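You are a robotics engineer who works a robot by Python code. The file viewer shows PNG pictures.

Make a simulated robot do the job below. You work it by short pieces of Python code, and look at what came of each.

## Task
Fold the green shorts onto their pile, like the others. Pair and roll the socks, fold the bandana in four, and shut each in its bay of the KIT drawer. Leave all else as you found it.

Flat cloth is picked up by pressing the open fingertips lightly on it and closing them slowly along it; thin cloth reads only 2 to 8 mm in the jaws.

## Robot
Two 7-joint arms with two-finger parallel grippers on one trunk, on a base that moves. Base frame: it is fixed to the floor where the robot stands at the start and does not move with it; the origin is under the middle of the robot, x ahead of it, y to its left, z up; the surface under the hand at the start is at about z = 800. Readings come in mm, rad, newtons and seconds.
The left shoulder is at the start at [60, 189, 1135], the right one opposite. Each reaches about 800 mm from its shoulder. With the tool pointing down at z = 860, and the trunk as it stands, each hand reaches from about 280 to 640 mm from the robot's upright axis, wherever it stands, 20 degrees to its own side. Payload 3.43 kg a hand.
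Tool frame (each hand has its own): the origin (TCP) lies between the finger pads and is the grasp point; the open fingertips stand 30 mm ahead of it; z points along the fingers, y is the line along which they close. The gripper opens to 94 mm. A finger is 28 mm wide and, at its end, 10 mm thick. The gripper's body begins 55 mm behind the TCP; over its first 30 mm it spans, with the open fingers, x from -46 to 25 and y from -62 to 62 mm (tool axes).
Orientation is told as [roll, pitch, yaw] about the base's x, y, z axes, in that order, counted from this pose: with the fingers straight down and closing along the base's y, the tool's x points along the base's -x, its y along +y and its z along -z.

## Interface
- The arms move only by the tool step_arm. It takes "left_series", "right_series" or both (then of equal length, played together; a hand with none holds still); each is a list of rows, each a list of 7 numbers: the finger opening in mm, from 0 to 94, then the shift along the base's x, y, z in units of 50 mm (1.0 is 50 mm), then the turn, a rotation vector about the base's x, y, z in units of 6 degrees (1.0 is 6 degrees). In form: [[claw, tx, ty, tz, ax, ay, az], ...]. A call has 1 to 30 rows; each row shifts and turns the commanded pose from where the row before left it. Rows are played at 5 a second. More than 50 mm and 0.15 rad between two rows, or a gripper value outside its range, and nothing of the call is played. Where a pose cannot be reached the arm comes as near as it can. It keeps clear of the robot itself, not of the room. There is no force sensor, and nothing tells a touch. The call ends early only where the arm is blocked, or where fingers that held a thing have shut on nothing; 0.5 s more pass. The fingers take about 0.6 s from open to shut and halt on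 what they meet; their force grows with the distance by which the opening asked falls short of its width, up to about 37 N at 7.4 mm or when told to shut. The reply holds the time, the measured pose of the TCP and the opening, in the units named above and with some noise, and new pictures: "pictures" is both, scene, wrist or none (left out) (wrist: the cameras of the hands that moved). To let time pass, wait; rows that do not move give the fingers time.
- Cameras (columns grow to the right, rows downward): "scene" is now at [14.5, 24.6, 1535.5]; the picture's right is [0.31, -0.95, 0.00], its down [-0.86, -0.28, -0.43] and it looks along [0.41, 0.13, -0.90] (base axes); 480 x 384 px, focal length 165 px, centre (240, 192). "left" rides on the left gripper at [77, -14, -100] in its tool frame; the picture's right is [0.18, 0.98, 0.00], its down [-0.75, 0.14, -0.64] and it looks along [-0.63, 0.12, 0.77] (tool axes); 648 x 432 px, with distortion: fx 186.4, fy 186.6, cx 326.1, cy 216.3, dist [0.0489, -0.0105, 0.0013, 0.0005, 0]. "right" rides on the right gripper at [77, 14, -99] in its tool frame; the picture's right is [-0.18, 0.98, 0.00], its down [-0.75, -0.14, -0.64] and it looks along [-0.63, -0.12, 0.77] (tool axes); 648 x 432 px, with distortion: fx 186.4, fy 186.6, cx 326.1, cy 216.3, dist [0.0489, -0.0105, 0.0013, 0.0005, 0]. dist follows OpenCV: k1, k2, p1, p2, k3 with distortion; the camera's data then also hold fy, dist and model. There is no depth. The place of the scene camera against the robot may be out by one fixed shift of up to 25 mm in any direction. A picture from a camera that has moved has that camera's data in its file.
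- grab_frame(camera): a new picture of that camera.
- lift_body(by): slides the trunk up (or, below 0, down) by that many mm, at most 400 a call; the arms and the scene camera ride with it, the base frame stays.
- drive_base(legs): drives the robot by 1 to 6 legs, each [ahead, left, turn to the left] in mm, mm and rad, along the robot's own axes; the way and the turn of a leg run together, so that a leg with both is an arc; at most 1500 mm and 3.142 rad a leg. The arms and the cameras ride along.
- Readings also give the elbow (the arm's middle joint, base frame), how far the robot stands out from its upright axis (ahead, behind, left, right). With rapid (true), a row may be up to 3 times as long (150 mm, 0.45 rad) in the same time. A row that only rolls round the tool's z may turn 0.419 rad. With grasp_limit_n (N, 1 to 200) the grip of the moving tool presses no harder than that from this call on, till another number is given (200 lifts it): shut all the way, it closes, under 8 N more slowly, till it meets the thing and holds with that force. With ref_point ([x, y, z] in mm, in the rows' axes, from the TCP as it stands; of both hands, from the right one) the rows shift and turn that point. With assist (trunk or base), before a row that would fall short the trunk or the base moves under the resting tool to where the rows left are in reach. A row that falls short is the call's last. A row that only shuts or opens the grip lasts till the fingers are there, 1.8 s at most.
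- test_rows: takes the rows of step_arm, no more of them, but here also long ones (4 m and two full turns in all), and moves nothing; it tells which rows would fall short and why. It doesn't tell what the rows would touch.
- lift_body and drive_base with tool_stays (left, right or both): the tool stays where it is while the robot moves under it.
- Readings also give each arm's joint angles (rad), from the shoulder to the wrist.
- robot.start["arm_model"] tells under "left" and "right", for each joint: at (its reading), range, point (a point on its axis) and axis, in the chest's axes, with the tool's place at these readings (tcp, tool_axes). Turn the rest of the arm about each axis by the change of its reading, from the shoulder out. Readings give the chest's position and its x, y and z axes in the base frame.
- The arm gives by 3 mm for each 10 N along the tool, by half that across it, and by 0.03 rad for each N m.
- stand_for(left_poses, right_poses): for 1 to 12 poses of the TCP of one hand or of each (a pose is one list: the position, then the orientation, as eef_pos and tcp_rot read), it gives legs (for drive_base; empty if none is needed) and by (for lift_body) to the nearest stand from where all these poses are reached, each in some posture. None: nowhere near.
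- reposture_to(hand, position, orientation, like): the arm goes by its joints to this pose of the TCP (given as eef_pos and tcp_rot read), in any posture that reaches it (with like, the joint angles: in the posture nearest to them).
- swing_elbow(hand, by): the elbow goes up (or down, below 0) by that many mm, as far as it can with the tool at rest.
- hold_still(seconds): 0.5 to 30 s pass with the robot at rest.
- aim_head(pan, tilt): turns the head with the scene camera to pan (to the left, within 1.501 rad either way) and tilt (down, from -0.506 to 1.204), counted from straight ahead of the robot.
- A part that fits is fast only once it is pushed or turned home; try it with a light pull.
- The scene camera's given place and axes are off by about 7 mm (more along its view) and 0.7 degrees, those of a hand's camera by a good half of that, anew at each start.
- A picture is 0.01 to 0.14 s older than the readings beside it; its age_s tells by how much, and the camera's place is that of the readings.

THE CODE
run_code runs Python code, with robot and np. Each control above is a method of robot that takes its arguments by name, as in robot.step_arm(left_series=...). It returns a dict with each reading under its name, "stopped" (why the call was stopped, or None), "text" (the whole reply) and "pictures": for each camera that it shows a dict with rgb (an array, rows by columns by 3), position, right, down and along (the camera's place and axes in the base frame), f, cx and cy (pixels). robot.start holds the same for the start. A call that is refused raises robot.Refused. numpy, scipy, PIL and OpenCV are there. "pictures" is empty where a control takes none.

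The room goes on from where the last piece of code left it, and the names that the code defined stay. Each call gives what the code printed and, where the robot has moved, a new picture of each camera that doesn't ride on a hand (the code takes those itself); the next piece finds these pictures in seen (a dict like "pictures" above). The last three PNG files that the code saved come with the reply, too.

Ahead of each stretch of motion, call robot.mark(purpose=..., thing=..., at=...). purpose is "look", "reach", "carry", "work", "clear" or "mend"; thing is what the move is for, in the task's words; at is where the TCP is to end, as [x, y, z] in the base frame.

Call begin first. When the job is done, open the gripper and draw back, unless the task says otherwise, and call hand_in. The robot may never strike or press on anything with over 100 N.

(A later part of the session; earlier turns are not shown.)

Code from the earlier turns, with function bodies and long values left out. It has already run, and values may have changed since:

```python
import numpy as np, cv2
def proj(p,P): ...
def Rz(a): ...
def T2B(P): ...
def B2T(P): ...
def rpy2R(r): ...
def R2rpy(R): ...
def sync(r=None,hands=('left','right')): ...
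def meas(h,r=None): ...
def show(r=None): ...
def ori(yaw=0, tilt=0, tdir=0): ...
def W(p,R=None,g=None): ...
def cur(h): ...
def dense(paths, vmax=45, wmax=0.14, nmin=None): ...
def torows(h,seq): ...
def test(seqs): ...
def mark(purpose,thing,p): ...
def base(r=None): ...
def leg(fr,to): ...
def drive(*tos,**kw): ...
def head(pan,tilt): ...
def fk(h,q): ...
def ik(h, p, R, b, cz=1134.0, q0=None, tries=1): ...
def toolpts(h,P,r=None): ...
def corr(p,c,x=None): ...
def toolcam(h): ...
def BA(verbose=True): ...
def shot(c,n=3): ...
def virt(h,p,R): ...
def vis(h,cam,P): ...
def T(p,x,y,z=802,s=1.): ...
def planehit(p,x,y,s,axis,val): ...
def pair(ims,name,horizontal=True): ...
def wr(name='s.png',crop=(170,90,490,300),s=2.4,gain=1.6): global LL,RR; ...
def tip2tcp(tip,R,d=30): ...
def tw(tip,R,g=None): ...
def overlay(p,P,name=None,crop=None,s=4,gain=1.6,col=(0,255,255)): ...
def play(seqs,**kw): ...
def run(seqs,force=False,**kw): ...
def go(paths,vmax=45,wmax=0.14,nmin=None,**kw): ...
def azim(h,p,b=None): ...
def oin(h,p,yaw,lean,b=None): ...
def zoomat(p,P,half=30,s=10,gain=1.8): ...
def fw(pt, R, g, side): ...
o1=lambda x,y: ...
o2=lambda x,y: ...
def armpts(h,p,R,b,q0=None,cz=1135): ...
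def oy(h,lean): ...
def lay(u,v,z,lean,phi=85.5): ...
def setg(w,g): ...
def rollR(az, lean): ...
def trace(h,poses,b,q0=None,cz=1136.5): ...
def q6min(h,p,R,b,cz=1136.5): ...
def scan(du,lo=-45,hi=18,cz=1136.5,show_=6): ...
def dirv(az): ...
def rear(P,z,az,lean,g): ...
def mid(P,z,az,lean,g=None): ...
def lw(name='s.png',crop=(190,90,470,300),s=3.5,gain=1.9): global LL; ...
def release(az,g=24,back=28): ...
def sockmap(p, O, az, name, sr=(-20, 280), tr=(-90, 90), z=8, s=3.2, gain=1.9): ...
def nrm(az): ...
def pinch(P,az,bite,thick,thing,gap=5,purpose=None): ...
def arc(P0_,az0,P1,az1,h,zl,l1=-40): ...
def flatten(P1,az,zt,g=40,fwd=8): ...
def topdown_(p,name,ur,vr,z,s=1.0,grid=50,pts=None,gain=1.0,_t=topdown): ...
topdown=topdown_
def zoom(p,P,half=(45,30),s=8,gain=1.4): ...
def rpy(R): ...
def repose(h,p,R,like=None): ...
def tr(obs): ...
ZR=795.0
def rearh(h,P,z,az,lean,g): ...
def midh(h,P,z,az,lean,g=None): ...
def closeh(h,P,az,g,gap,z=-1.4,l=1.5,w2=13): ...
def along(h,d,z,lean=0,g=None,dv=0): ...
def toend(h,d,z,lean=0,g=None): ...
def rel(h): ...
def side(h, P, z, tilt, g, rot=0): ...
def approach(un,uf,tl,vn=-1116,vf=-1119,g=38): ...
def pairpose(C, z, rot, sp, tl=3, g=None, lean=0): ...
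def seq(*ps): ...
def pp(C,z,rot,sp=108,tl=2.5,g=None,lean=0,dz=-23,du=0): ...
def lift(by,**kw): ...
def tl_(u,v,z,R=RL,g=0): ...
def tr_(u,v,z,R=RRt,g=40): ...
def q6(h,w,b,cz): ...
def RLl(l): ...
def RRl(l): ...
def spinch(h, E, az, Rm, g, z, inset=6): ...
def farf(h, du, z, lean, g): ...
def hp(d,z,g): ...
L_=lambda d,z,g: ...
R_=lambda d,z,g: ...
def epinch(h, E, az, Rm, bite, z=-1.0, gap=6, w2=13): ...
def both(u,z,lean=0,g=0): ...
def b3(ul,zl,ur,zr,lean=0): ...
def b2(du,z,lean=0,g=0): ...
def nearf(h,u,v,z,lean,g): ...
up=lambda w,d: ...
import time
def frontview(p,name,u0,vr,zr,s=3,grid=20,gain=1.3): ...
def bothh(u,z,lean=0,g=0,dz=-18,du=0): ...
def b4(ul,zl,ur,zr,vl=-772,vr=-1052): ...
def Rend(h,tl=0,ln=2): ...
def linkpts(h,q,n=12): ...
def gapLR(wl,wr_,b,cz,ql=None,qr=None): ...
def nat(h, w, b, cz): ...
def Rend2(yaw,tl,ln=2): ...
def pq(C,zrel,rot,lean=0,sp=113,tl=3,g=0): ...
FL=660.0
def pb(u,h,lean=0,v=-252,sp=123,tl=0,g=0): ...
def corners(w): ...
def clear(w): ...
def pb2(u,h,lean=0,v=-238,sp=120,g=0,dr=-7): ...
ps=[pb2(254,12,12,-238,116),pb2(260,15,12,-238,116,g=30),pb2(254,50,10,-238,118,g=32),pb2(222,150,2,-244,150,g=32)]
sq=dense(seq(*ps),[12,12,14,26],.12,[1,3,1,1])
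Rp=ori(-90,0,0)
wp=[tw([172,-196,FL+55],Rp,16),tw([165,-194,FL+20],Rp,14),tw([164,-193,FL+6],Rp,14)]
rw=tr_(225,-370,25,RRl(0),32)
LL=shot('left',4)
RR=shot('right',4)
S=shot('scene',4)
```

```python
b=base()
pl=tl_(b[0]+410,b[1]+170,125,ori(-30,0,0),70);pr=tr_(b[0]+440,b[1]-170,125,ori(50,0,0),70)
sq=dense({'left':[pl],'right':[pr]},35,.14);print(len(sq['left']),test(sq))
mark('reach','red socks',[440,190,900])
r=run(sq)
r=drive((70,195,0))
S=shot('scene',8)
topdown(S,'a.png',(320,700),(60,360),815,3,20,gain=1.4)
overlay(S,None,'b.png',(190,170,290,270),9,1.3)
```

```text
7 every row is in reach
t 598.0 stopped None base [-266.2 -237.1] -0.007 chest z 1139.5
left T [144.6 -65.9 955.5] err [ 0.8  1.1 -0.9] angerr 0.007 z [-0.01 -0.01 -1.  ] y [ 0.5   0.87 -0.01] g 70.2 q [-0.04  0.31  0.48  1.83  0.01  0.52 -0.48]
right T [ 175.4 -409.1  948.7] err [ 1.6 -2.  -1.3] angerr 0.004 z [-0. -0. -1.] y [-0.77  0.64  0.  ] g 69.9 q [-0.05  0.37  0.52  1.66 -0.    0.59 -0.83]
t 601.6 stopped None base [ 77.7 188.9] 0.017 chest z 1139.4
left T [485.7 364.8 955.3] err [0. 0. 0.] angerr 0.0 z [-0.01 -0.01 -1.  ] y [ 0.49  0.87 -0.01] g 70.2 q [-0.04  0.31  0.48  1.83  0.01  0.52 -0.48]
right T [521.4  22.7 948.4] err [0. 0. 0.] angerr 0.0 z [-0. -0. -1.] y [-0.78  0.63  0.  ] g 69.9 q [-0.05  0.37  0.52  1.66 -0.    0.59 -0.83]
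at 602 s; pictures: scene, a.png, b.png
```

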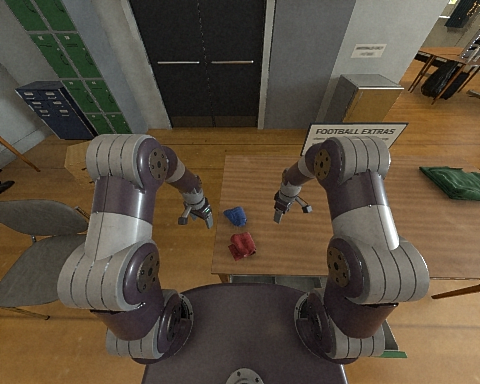

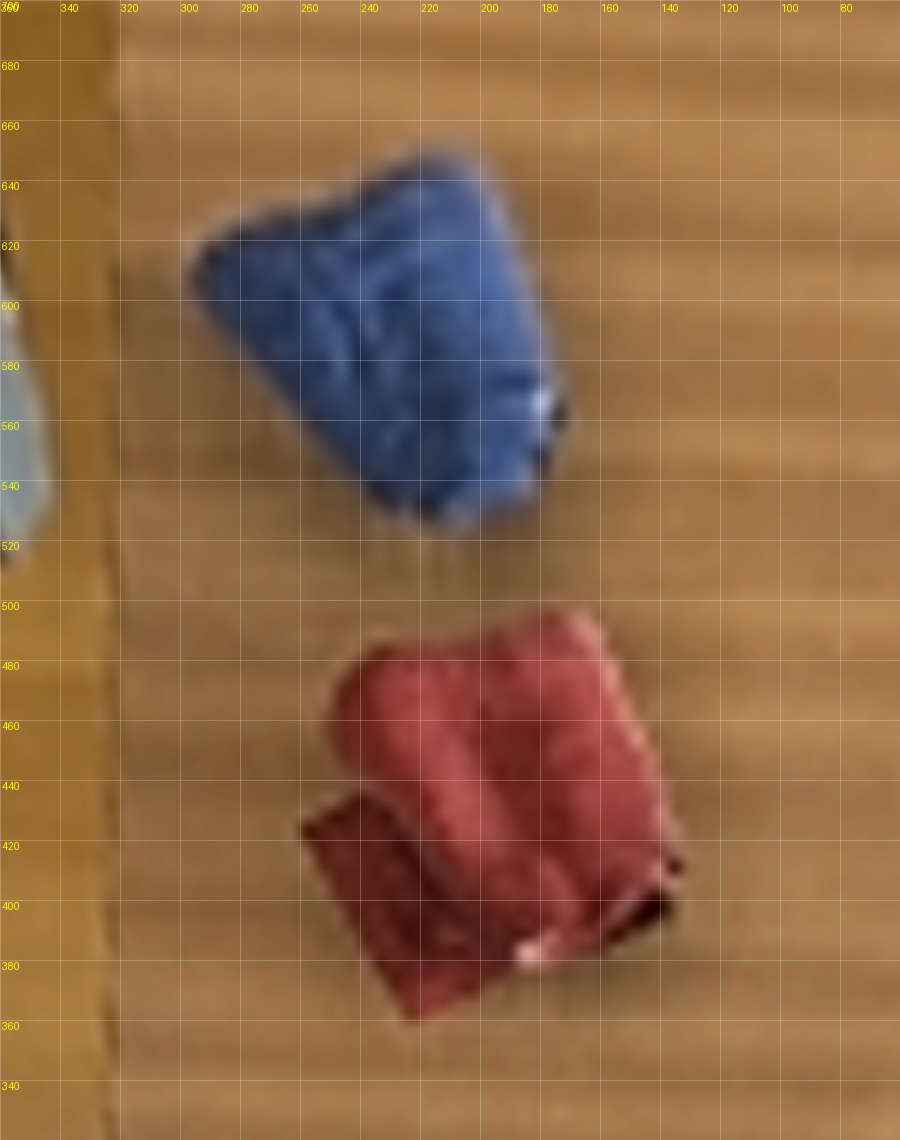

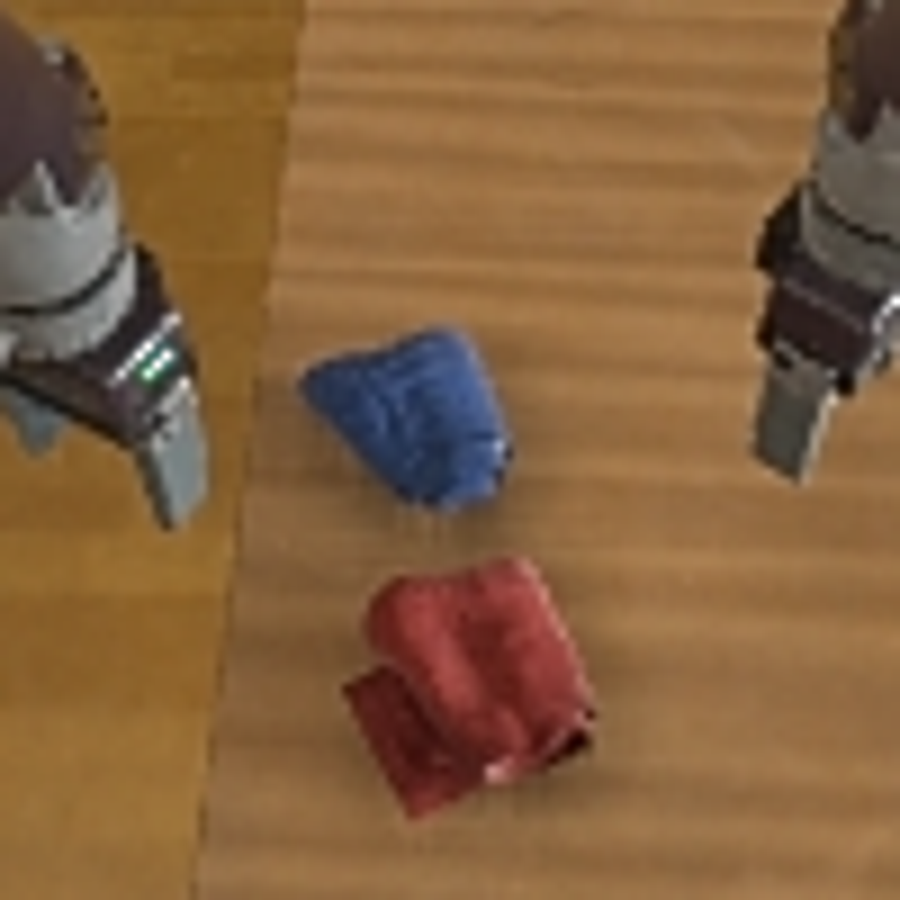

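```python
LL=shot('left',5);RR=shot('right',5)
pair([overlay(LL,None,None,(0,0,648,432),1.3,1.4),overlay(RR,None,None,(0,0,648,432),1.3,1.4)],'a.png')
for c,p in (('L',LL),('R',RR)):
    print(c,[np.round(proj(p,T2B(P))) for P in ([440,190,820],[585,225,820])])
```

```text
L [array([179., 157.]), array([267., 231.])]
R [array([466., 177.]), array([391., 245.])]
at 602 s; pictures: a.png
```

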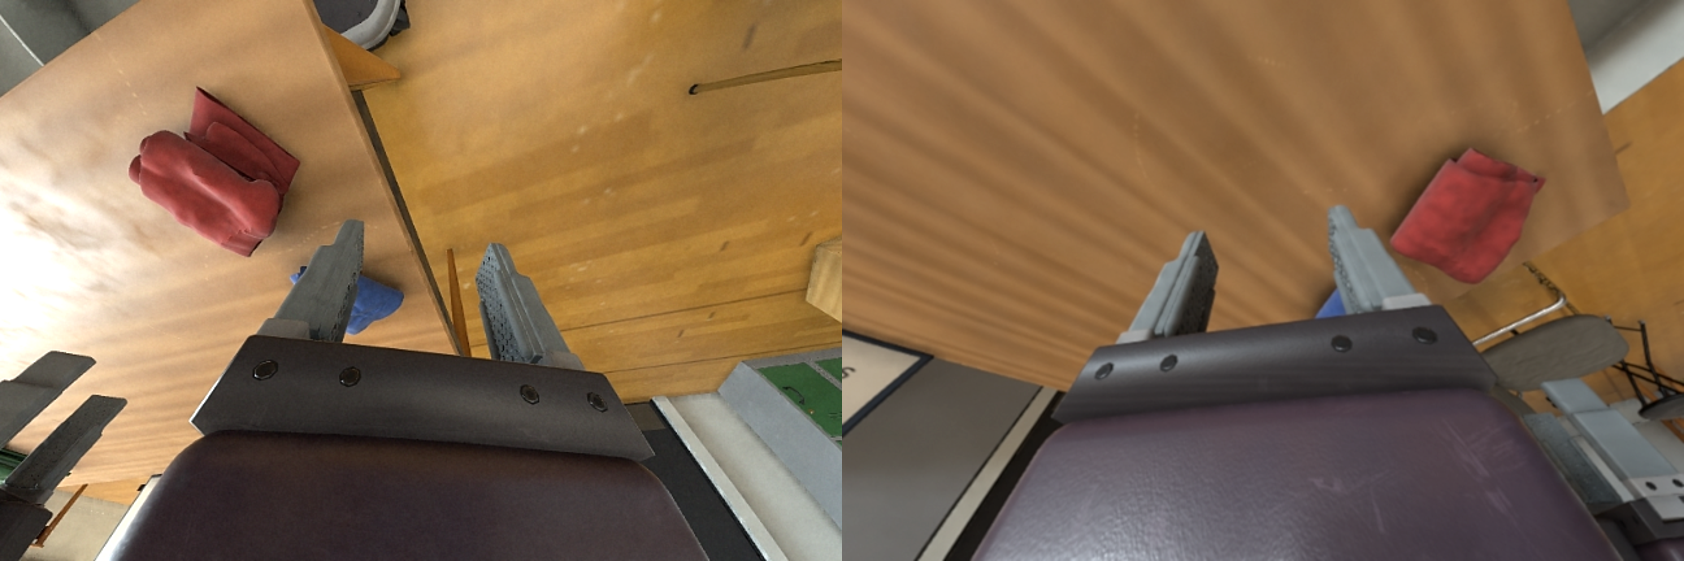

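```python
pair([overlay(LL,None,None,(90,60,240,205),5.5,1.7),overlay(RR,None,None,(410,100,555,230),5.5,1.7)],'a.png')
pair([topdown(LL,None,(340,530),(100,290),806,4,20,gain=1.7),topdown(RR,None,(340,530),(100,290),800,4,20,gain=1.7)],'b.png')
```

```text
at 602 s; pictures: a.png, b.png
```

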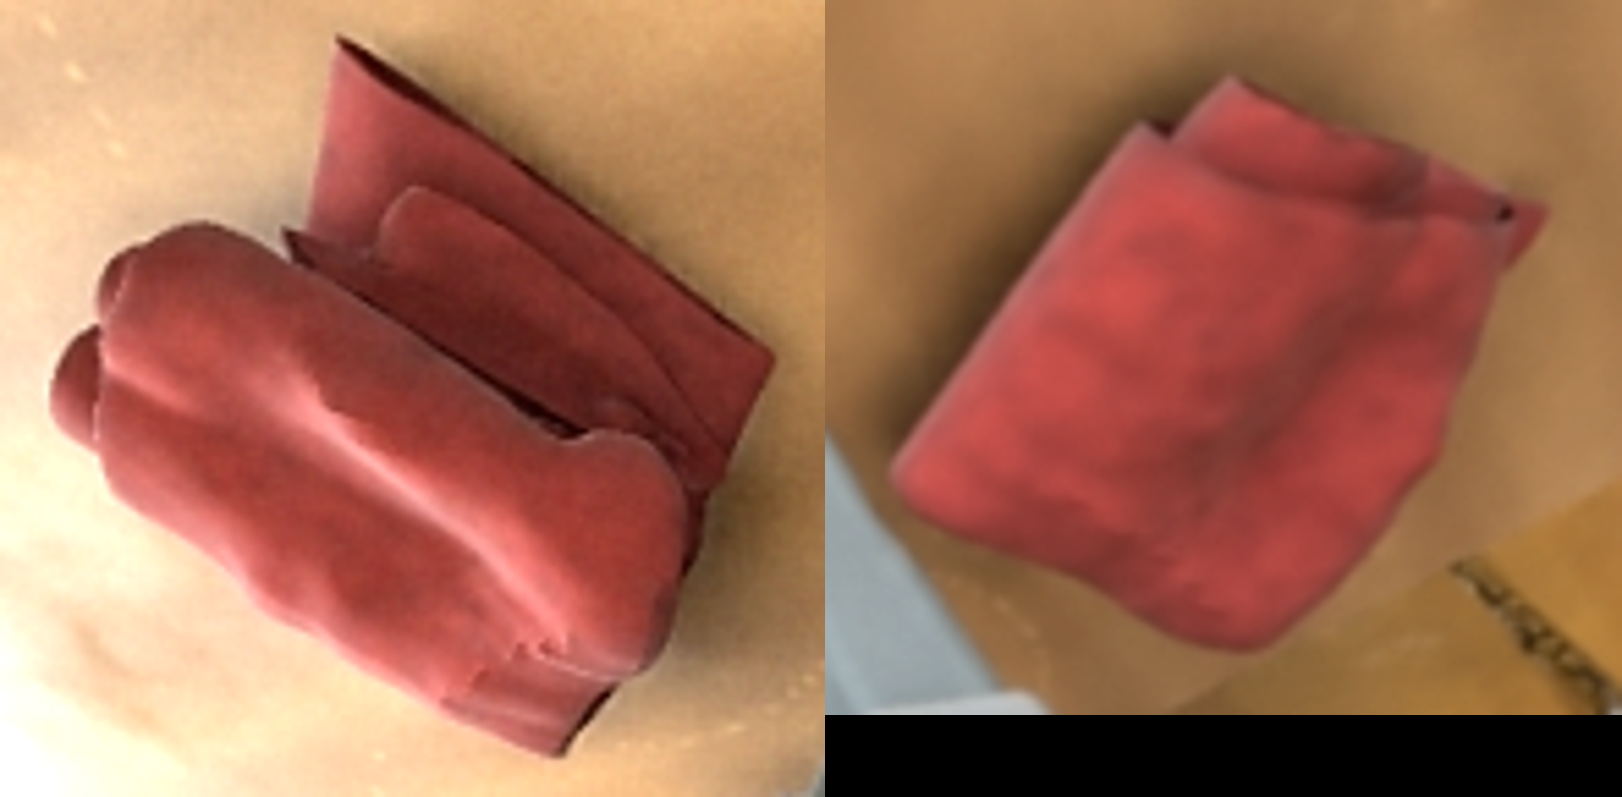

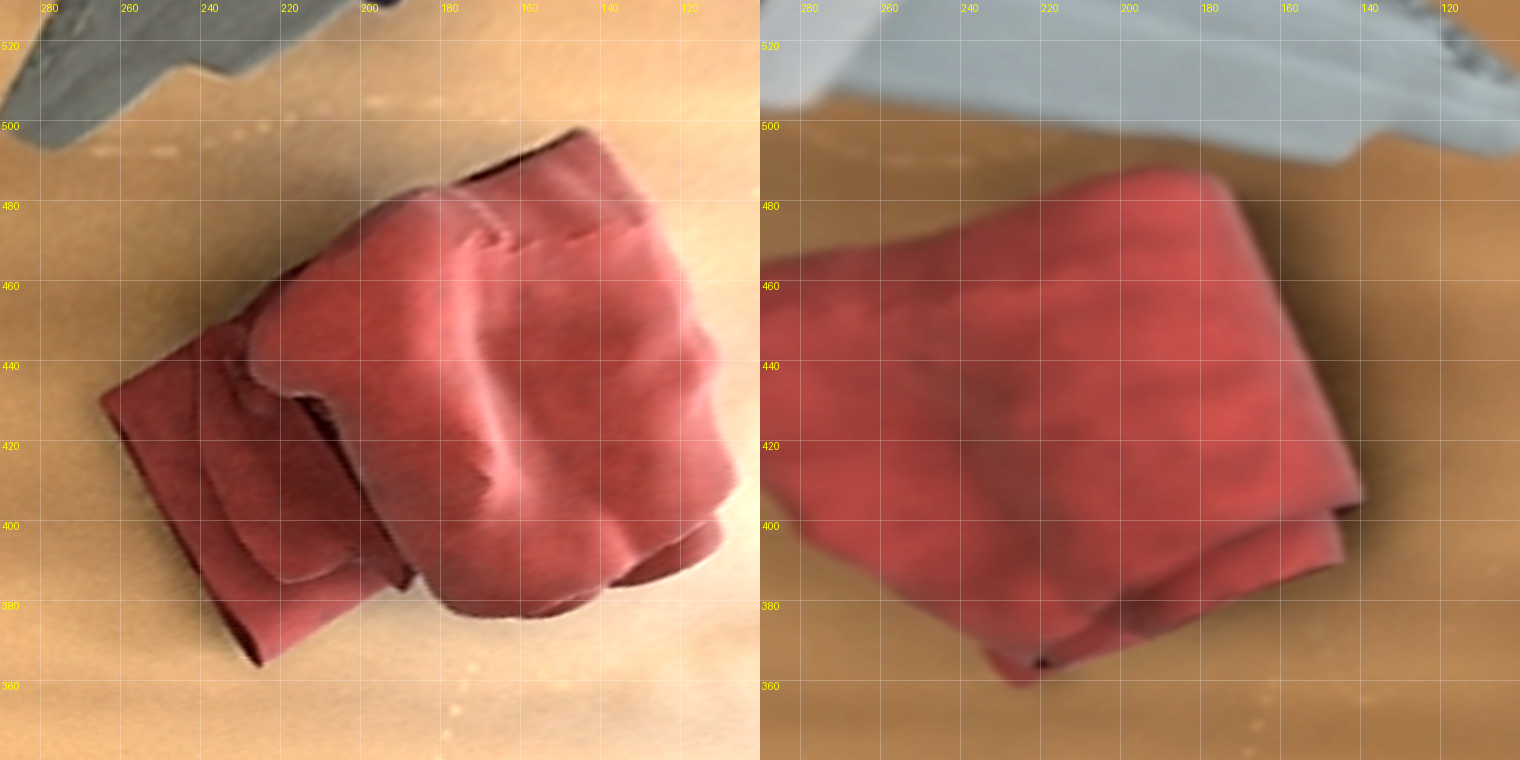

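```python
Pr=np.array([437.,186.]);azr=120
hov=mid(Pr,68,azr,5,93)
print(np.round(ik('left',hov[0],hov[1],base(),1139.4)[1],2),np.round(ik('left',*mid(Pr,7,azr,5,93)[:2],base(),1139.4)[1],2))
mark('reach','red socks',mid(Pr,7,azr,5,93)[0])
r=go({'left':[mid(np.array([452,250.]),105,100,3,88),hov]},vmax=30)
LL=shot('left',4)
pair([overlay(LL,None,None,(190,90,470,280),3.3,1.7),sockmap(LL,Pr,azr,None,(-80,100),(-90,90),z=15,s=3.5)],'a.png')
```

```text
[-0.6   0.5   0.53  1.67 -0.07  0.53  1.18] [-0.6   0.64  0.59  1.57 -0.09  0.41  1.2 ]
t 604.3 stopped None base [ 77.8 189. ] 0.017 chest z 1139.4
left T [438.1 184.1 899.6] err [-0.2  0.4  0.3] angerr 0.006 z [-0.05  0.08 -1.  ] y [-0.5   0.86  0.09] g 91.3 q [-0.6   0.49  0.53  1.68 -0.08  0.53  1.18]
right T [520.8  22.  948.6] err [-0.6 -0.7  0.2] angerr 0.002 z [-0. -0. -1.] y [-0.78  0.63  0.  ] g 69.9 q [-0.05  0.37  0.52  1.66 -0.    0.59 -0.83]
at 604 s; pictures: scene, a.png
```

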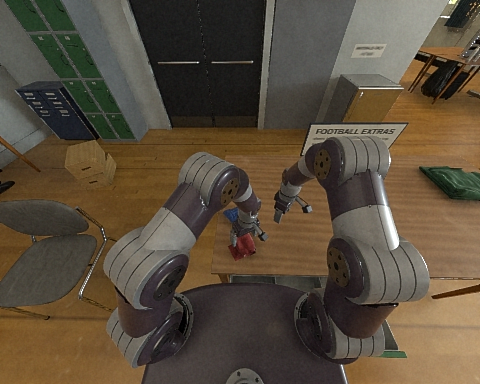

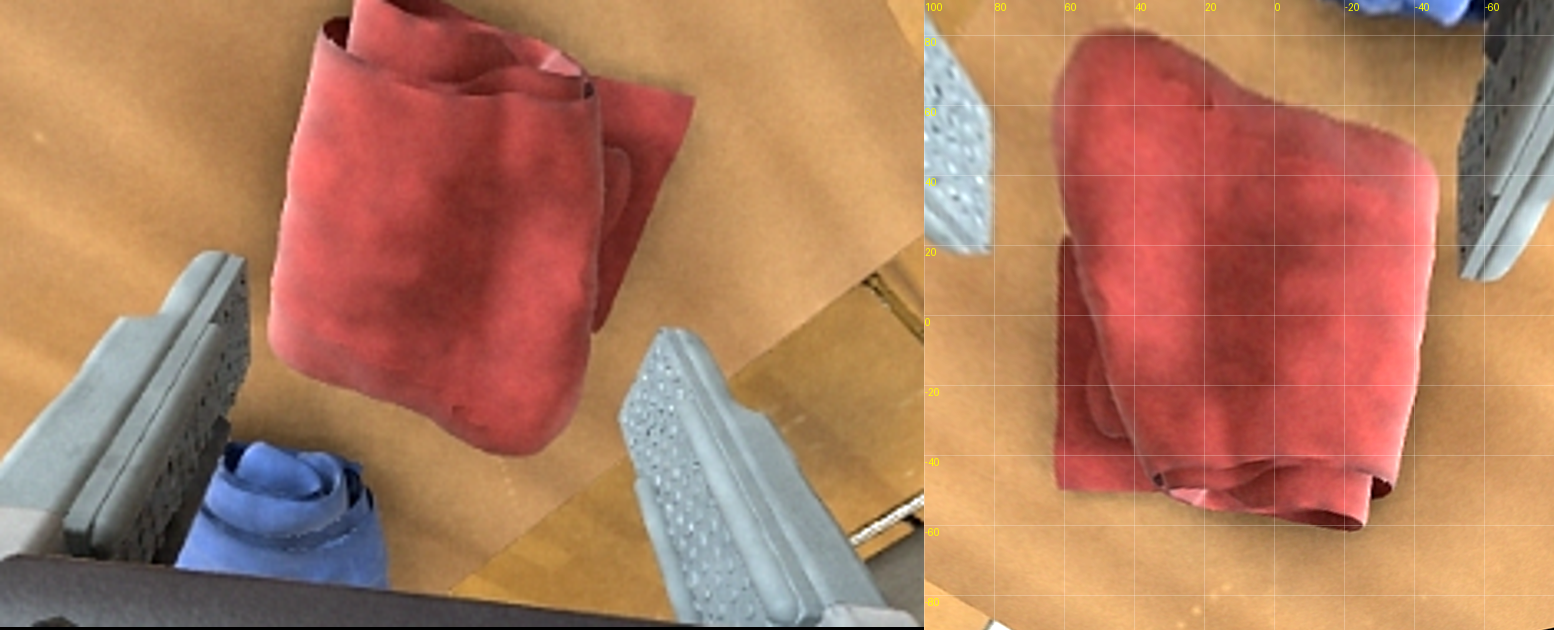

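```python
e=dirv(azr);n=np.array([e[1],-e[0]])
P0=Pr-3*e-4*n
r=go({'left':[mid(P0,30,azr,5,94),mid(P0,7,azr,5,94)]},vmax=[20,12])
mark('carry','red socks',mid(P0,30,azr,3,40)[0])
r=go({'left':[mid(P0,7,azr,5,58),mid(P0,16,azr,4,42),mid(P0,30,azr,3,36)]},nmin=[4,2,2],grasp_limit_n=10)
LL=shot('left',4)
S=shot('scene',3)
pair([overlay(LL,None,None,(220,50,440,270),3.6,1.7),overlay(S,None,None,(205,195,285,275),9.9,1.4)],'a.png')
RR=shot('right',4);overlay(RR,None,'b.png',(390,100,570,260),5,1.7)
```

```text
t 605.6 stopped None base [ 77.8 189. ] 0.017 chest z 1139.4
left T [436.5 179.2 838.4] err [0.2 0.  0.1] angerr 0.005 z [-0.04  0.08 -1.  ] y [-0.5   0.86  0.09] g 94.0 q [-0.62  0.64  0.58  1.59 -0.11  0.41  1.23]
right T [521.   21.9 948.5] err [-0.4 -0.8  0.1] angerr 0.002 z [-0. -0. -1.] y [-0.78  0.63  0.  ] g 69.9 q [-0.05  0.37  0.52  1.66 -0.    0.59 -0.83]
t 614.7 stopped None base [ 77.8 189. ] 0.017 chest z 1139.4
left T [436.7 180.4 861.6] err [0.9 0.4 0.2] angerr 0.005 z [-0.03  0.05 -1.  ] y [-0.5   0.86  0.06] g 35.9 q [-0.61  0.56  0.58  1.65 -0.07  0.4   1.18]
right T [520.9  22.  948.6] err [-0.5 -0.8  0.2] angerr 0.002 z [-0. -0. -1.] y [-0.78  0.63  0.  ] g 69.9 q [-0.05  0.37  0.52  1.66 -0.    0.59 -0.83]
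at 615 s; pictures: scene, a.png, b.png
```

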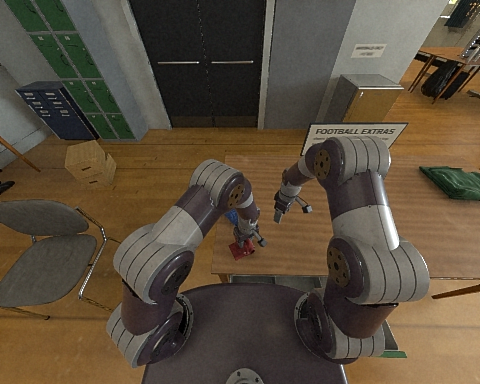

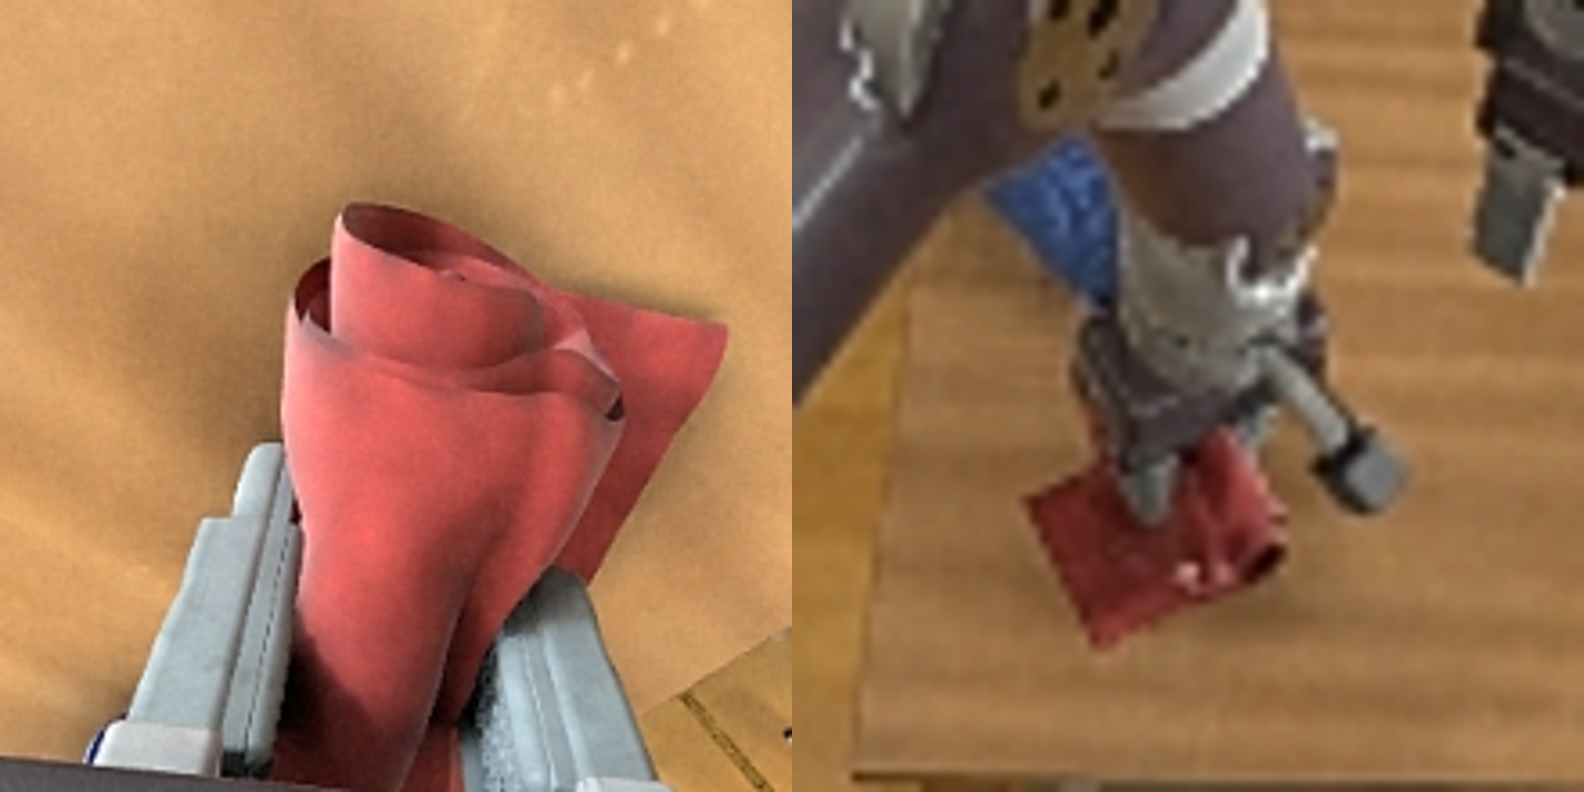

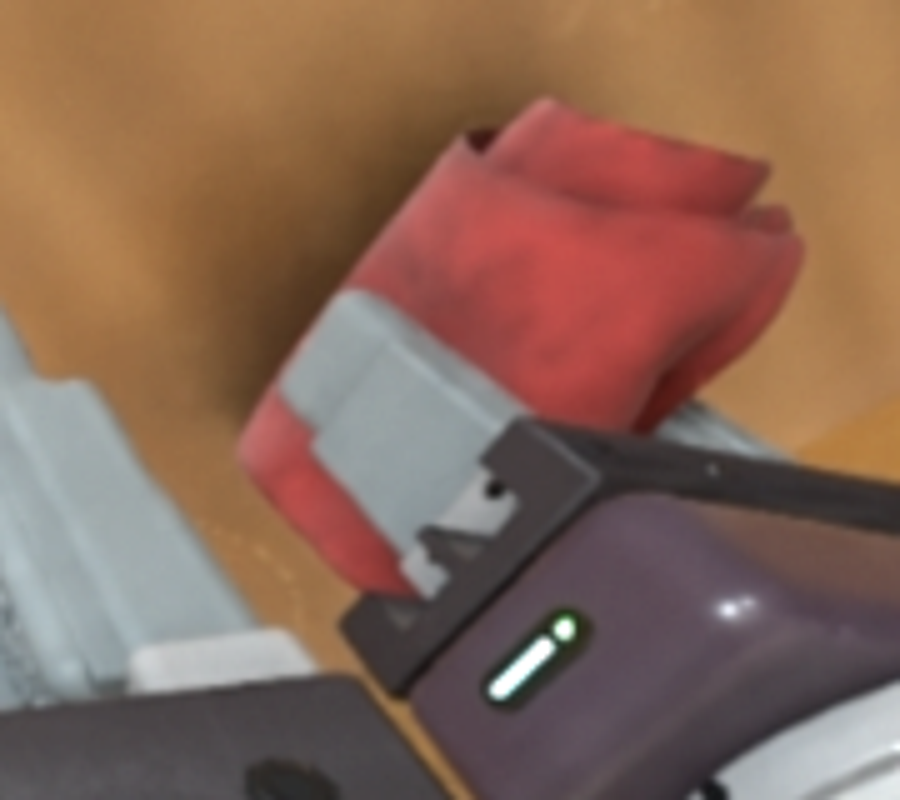

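```python
Pb=np.array([583.,226.]);azb=114
def midR(P,z,az,lean,g=None): return tw([*P,ZR+z],rollR(az,lean),g)
paths={'left':[mid(P0+8*e,75,118,2,26),mid(np.array([452,260.]),140,95,0,26),mid(np.array([490,410.]),150,45,0,26)],
       'right':[tr_(524,28,122,ori(48,0,0),76),tr_(545,90,110,ori(40,0,0),86),midR(Pb,72,azb,0,94)]}
print(gapLR(paths['left'][1],paths['right'][1],base(),1139.4),gapLR(paths['left'][2],paths['right'][2],base(),1139.4))
sq=dense(paths,[18,28,30],.14);print(len(sq['left']),test(sq))
mark('carry','red socks',paths['left'][-1][0])
r=run(sq)
LL=shot('left',4);RR=shot('right',4);S=shot('scene',3)
pair([overlay(LL,None,None,(220,50,440,270),3.6,1.7),overlay(S,None,None,(165,170,275,280),7.2,1.4)],'a.png')
def sockmapR(p,O,az,z): return sockmap(p,O,az,None,(-80,100),(-90,90),z=z-6.4,s=3.5)
pair([overlay(RR,None,None,(190,70,470,260),3.3,1.7),sockmapR(RR,Pb,azb,15)],'b.png')
```

```text
{'e': (np.float64(0.0), np.float64(0.0)), 'q6': (np.float64(0.55), np.float64(0.63)), 'q7': (np.float64(0.44), np.float64(-0.48)), 'ff': 187, 'fh': 197, 'hf': 187, 'hh': 194} {'e': (np.float64(0.0), np.float64(0.0)), 'q6': (np.float64(0.61), np.float64(0.79)), 'q7': (np.float64(-0.88), np.float64(0.05)), 'ff': 217, 'fh': 223, 'hf': 206, 'hh': 206}
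14 every row is in reach
t 618.8 stopped None base [ 77.8 189. ] 0.017 chest z 1139.4
left T [490.4 410.1 980.9] err [ 0.4  0.1 -0.5] angerr 0.008 z [ 0. -0. -1.] y [0.7  0.71 0.  ] g 25.9 q [ 0.08  0.25  0.47  1.81 -0.    0.6  -0.87]
right T [582.8 225.9 897.1] err [-0.2 -0.1  0.1] angerr 0.005 z [ 0.  0. -1.] y [-0.41  0.91  0.  ] g 92.1 q [-0.46  0.85  0.36  1.15  0.    0.78  0.05]
at 619 s; pictures: scene, a.png, b.png
```

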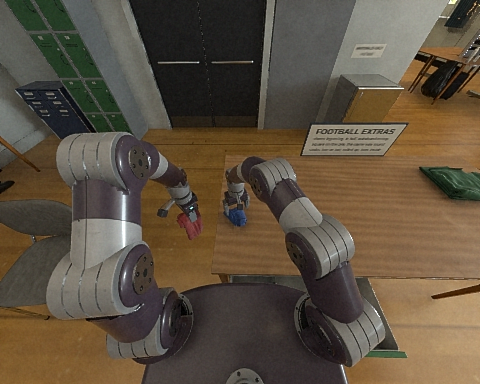

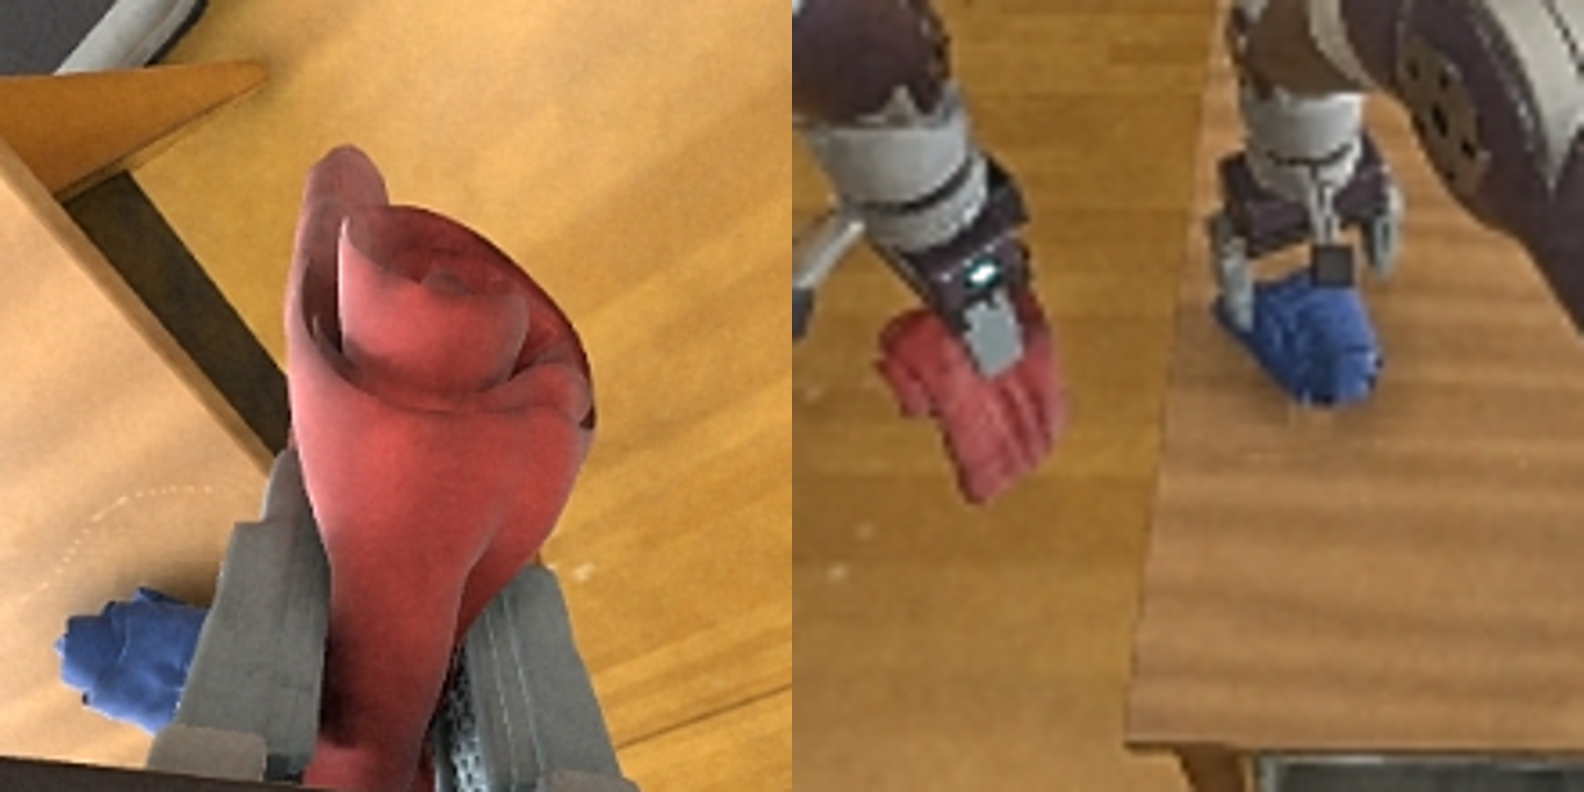

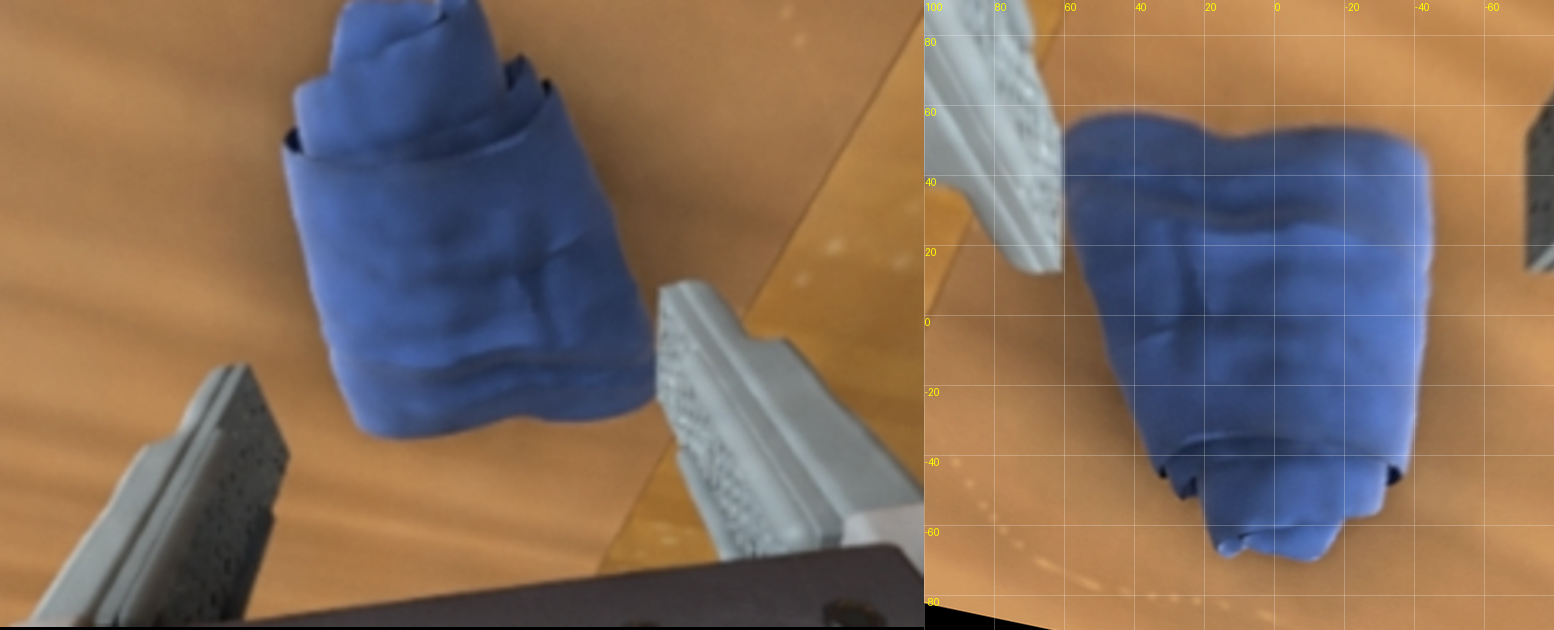

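```python
eb=dirv(azb);nb=np.array([eb[1],-eb[0]])
Q0=Pb+1.5*eb-15*nb;az2=119
mark('reach','blue socks',midR(Q0,3,az2,0,94)[0])
r=go({'right':[midR(Q0,38,az2,0,94),midR(Q0,4,az2,0,94)]},vmax=[20,12])
RR=shot('right',3);im1=overlay(RR,None,None,(190,50,470,260),3,1.7)
mark('carry','blue socks',midR(Q0,40,az2,0,30)[0])
r=go({'right':[midR(Q0,7,az2,0,58),midR(Q0,16,az2,0,40),midR(Q0,40,az2,0,28)]},nmin=[4,2,2])
RR=shot('right',3);pair([im1,overlay(RR,None,None,(190,50,470,260),3,1.7)],'a.png')
LL=shot('left',3);overlay(LL,None,'b.png',(170,170,330,290),6,1.7)
```

```text
t 620.4 stopped None base [ 77.8 189. ] 0.017 chest z 1139.4
left T [490.6 409.8 980.8] err [ 0.6 -0.2 -0.6] angerr 0.008 z [ 0. -0. -1.] y [0.7  0.71 0.  ] g 25.9 q [ 0.08  0.26  0.47  1.81 -0.    0.6  -0.87]
right T [567.9 220.2 828.7] err [-0.8 -1.  -0.3] angerr 0.003 z [-0.  0. -1.] y [-0.48  0.88  0.  ] g 92.1 q [-0.46  0.95  0.42  1.14  0.    0.64 -0.03]
t 623.9 stopped None base [ 77.8 189. ] 0.017 chest z 1139.4
left T [490.4 409.8 980.9] err [ 0.4 -0.2 -0.5] angerr 0.008 z [ 0. -0. -1.] y [0.7  0.71 0.  ] g 25.9 q [ 0.08  0.26  0.47  1.81 -0.    0.6  -0.87]
right T [567.8 221.  865.5] err [-0.9 -0.2  0.5] angerr 0.005 z [ 0. -0. -1.] y [-0.48  0.88 -0.  ] g 27.0 q [-0.47  0.86  0.41  1.19 -0.    0.69 -0.02]
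at 624 s; pictures: scene, a.png, b.png
```

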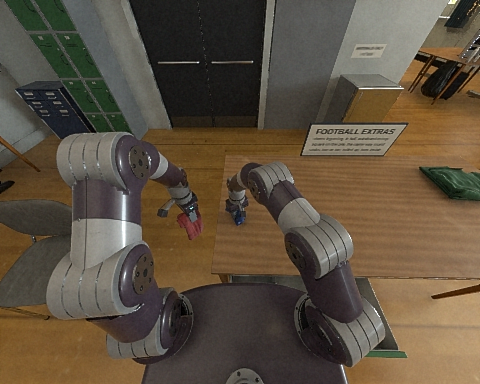

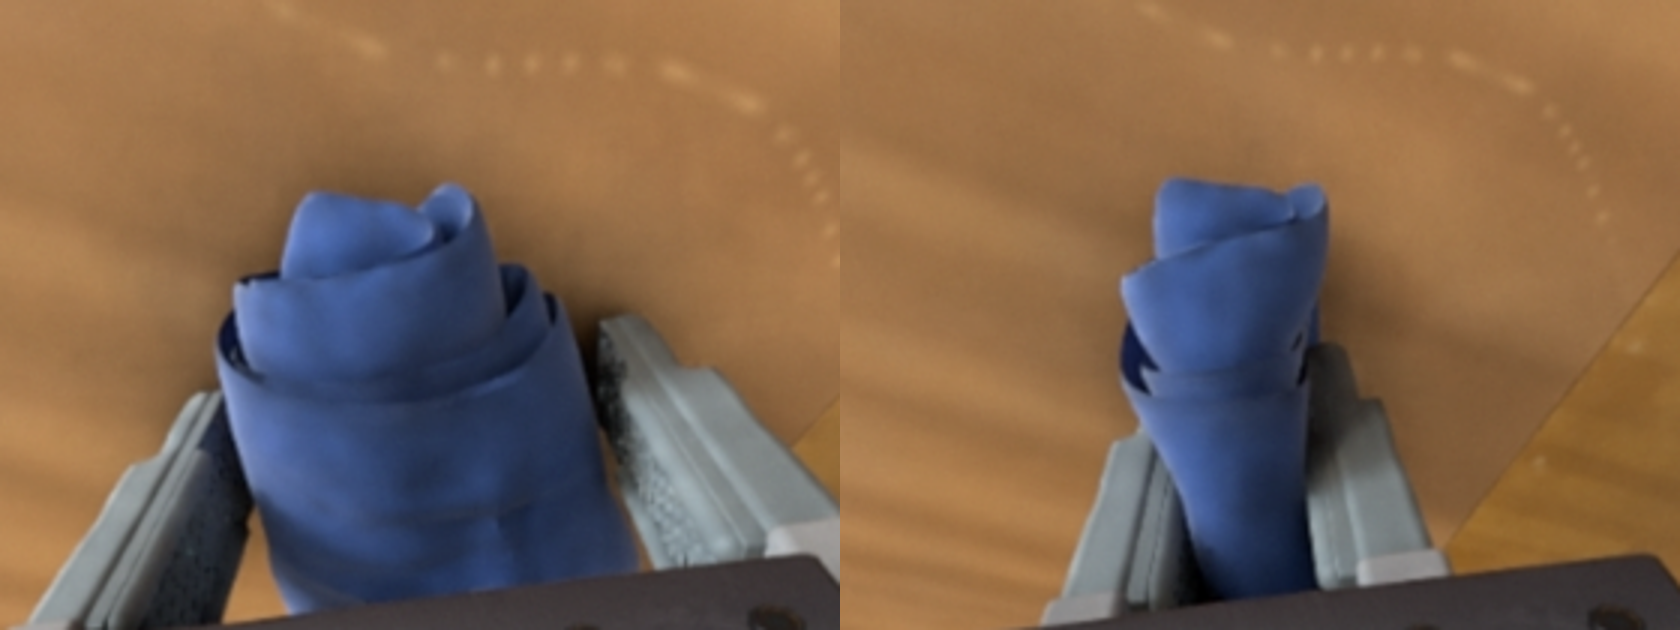

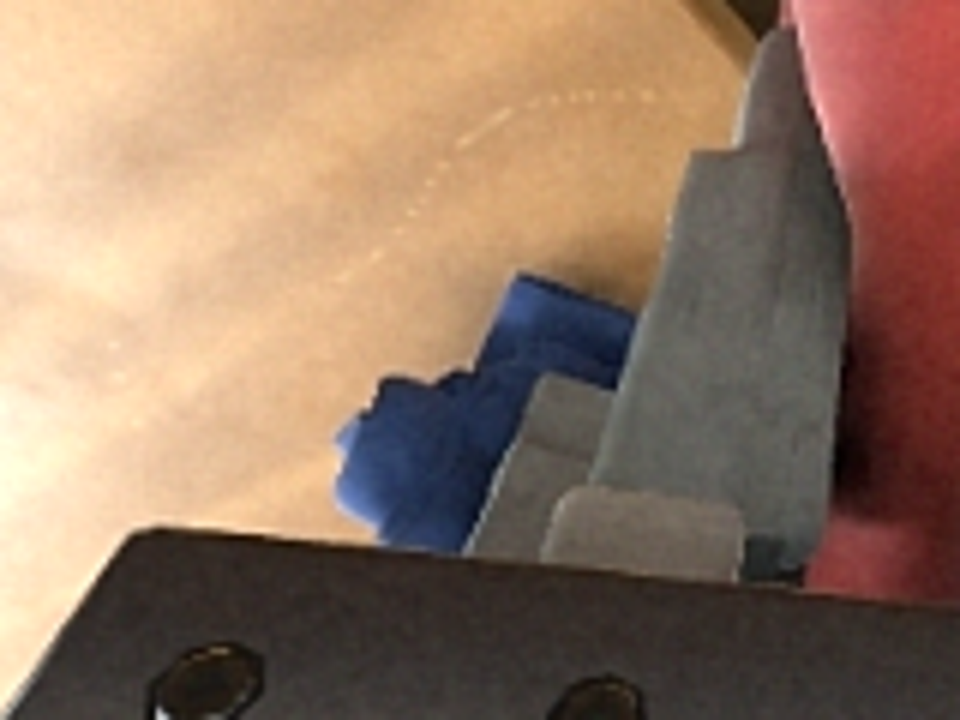

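```python
def sL(u,h,lean,g=None,v=141): return tw([u,v,FL+h],rollR(0,lean),g)
def sR(u,h,lean,g=None,v=-53): return tw([u,v,FL-6.4+h],rollR(0,lean),g)
for bu in (-200,-230,-266):
    bb=(bu,44,0)
    print(bu,[gapLR(a,c,bb,1139.4)['q6']+gapLR(a,c,bb,1139.4)['e'] for a,c in ((sL(250,290,0),sR(220,290,0)),(sL(256,112,0),sR(220,90,0)),(sL(190,48,-8),sR(190,40,-4)),(sL(165,18,-22),sR(172,16,-14)),(sL(190,25,-22),sR(195,22,-14)))])
print(gapLR(sL(250,290,0),sR(220,290,0),(-230,44,0),1139.4))
```

```text
-200 [(np.float64(0.7), np.float64(0.63), np.float64(0.0), np.float64(0.0)), (np.float64(0.36), np.float64(0.24), np.float64(0.0), np.float64(0.0)), (np.float64(0.33), np.float64(0.2), np.float64(0.0), np.float64(0.0)), (np.float64(0.64), np.float64(0.43), np.float64(0.0), np.float64(0.0)), (np.float64(0.72), np.float64(0.51), np.float64(0.0), np.float64(0.0))]
-230 [(np.float64(0.76), np.float64(0.69), np.float64(0.0), np.float64(0.0)), (np.float64(0.45), np.float64(0.33), np.float64(0.0), np.float64(0.0)), (np.float64(0.42), np.float64(0.3), np.float64(0.0), np.float64(0.0)), (np.float64(0.74), np.float64(0.53), np.float64(0.0), np.float64(0.0)), (np.float64(0.83), np.float64(0.61), np.float64(0.0), np.float64(0.0))]
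-266 [(np.float64(0.85), np.float64(0.77), np.float64(0.0), np.float64(0.0)), (np.float64(0.57), np.float64(0.44), np.float64(0.0), np.float64(0.0)), (np.float64(0.54), np.float64(0.42), np.float64(0.0), np.float64(0.0)), (np.float64(0.87), np.float64(0.66), np.float64(0.0), np.float64(0.0)), (np.float64(0.94), np.float64(0.74), np.float64(0.5), np.float64(0.0))]
{'e': (np.float64(0.0), np.float64(0.0)), 'q6': (np.float64(0.76), np.float64(0.69)), 'q7': (np.float64(-1.36), np.float64(1.8)), 'ff': 196, 'fh': 196, 'hf': 196, 'hh': 196}
at 624 s; pictures: none, as the robot has not moved
```

```python
b=base()
def rel(du,dv): return np.array([b[0],b[1]])+Rz(b[2])[:2,:2]@np.array([du,dv])
hd=np.degrees(b[2])
paths={'left':[mid(np.array([492,405.]),150,40,0,26),mid(np.array([515,360.]),150,20,0,26),mid(rel(468,97),150,hd,0,26)],
       'right':[midR(Q0+[-3,-8],95,108,0,26),midR(np.array([545,150.]),140,55,0,26),midR(rel(448,-97),150,hd,0,26)]}
sq=dense(paths,[22,30,30],.14);print(len(sq['left']),test(sq))
print([gapLR(a,c,base(),1139.4)['hh'] for a,c in zip(paths['left'],paths['right'])])
mark('carry','socks',[243,141,981])
r=run(sq)
r=drive((-225,44,0))
time.sleep(1)
S=shot('scene',6);LL=shot('left',4);RR=shot('right',4)
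overlay(S,None,'a.png',(170,160,320,285),7,1.4)
pair([overlay(LL,None,None,(170,30,470,280),2.9,1.6),overlay(RR,None,None,(170,30,470,280),2.9,1.6)],'b.png')
b=base();pair([frontview(S,None,b[0]+460,(60,220),(790,1020),3),frontview(S,None,b[0]+440,(-130,30),(790,1020),3)],'c.png')
```

```text
17 every row is in reach
[205, 212, 195]
t 628.3 stopped None base [ 77.8 189. ] 0.017 chest z 1139.4
left T [545.  293.7 981.1] err [ 0.9 -0.2 -0.3] angerr 0.002 z [ 0. -0. -1.] y [ 1.    0.02 -0.  ] g 25.7 q [-0.21  0.44  0.39  1.57  0.    0.74 -1.35]
right T [527.4  98.1 974.6] err [ 0.1 -1.6 -0.4] angerr 0.003 z [-0. -0. -1.] y [ 1.    0.02 -0.  ] g 26.7 q [-0.24  0.37  0.48  1.6  -0.    0.7   1.8 ]
t 630.9 stopped None base [-230.5   49.9] 0.001 chest z 1139.2
left T [242.1 148.1 979.9] err [0. 0. 0.] angerr 0.0 z [-0. -0. -1.] y [ 1.    0.01 -0.  ] g 25.7 q [-0.21  0.45  0.39  1.57  0.    0.74 -1.35]
right T [222.3 -47.4 973.7] err [0. 0. 0.] angerr 0.0 z [-0. -0. -1.] y [ 1.    0.01 -0.  ] g 26.7 q [-0.24  0.37  0.48  1.59 -0.    0.7   1.8 ]
at 633 s; pictures: scene, a.png, b.png, c.png
```

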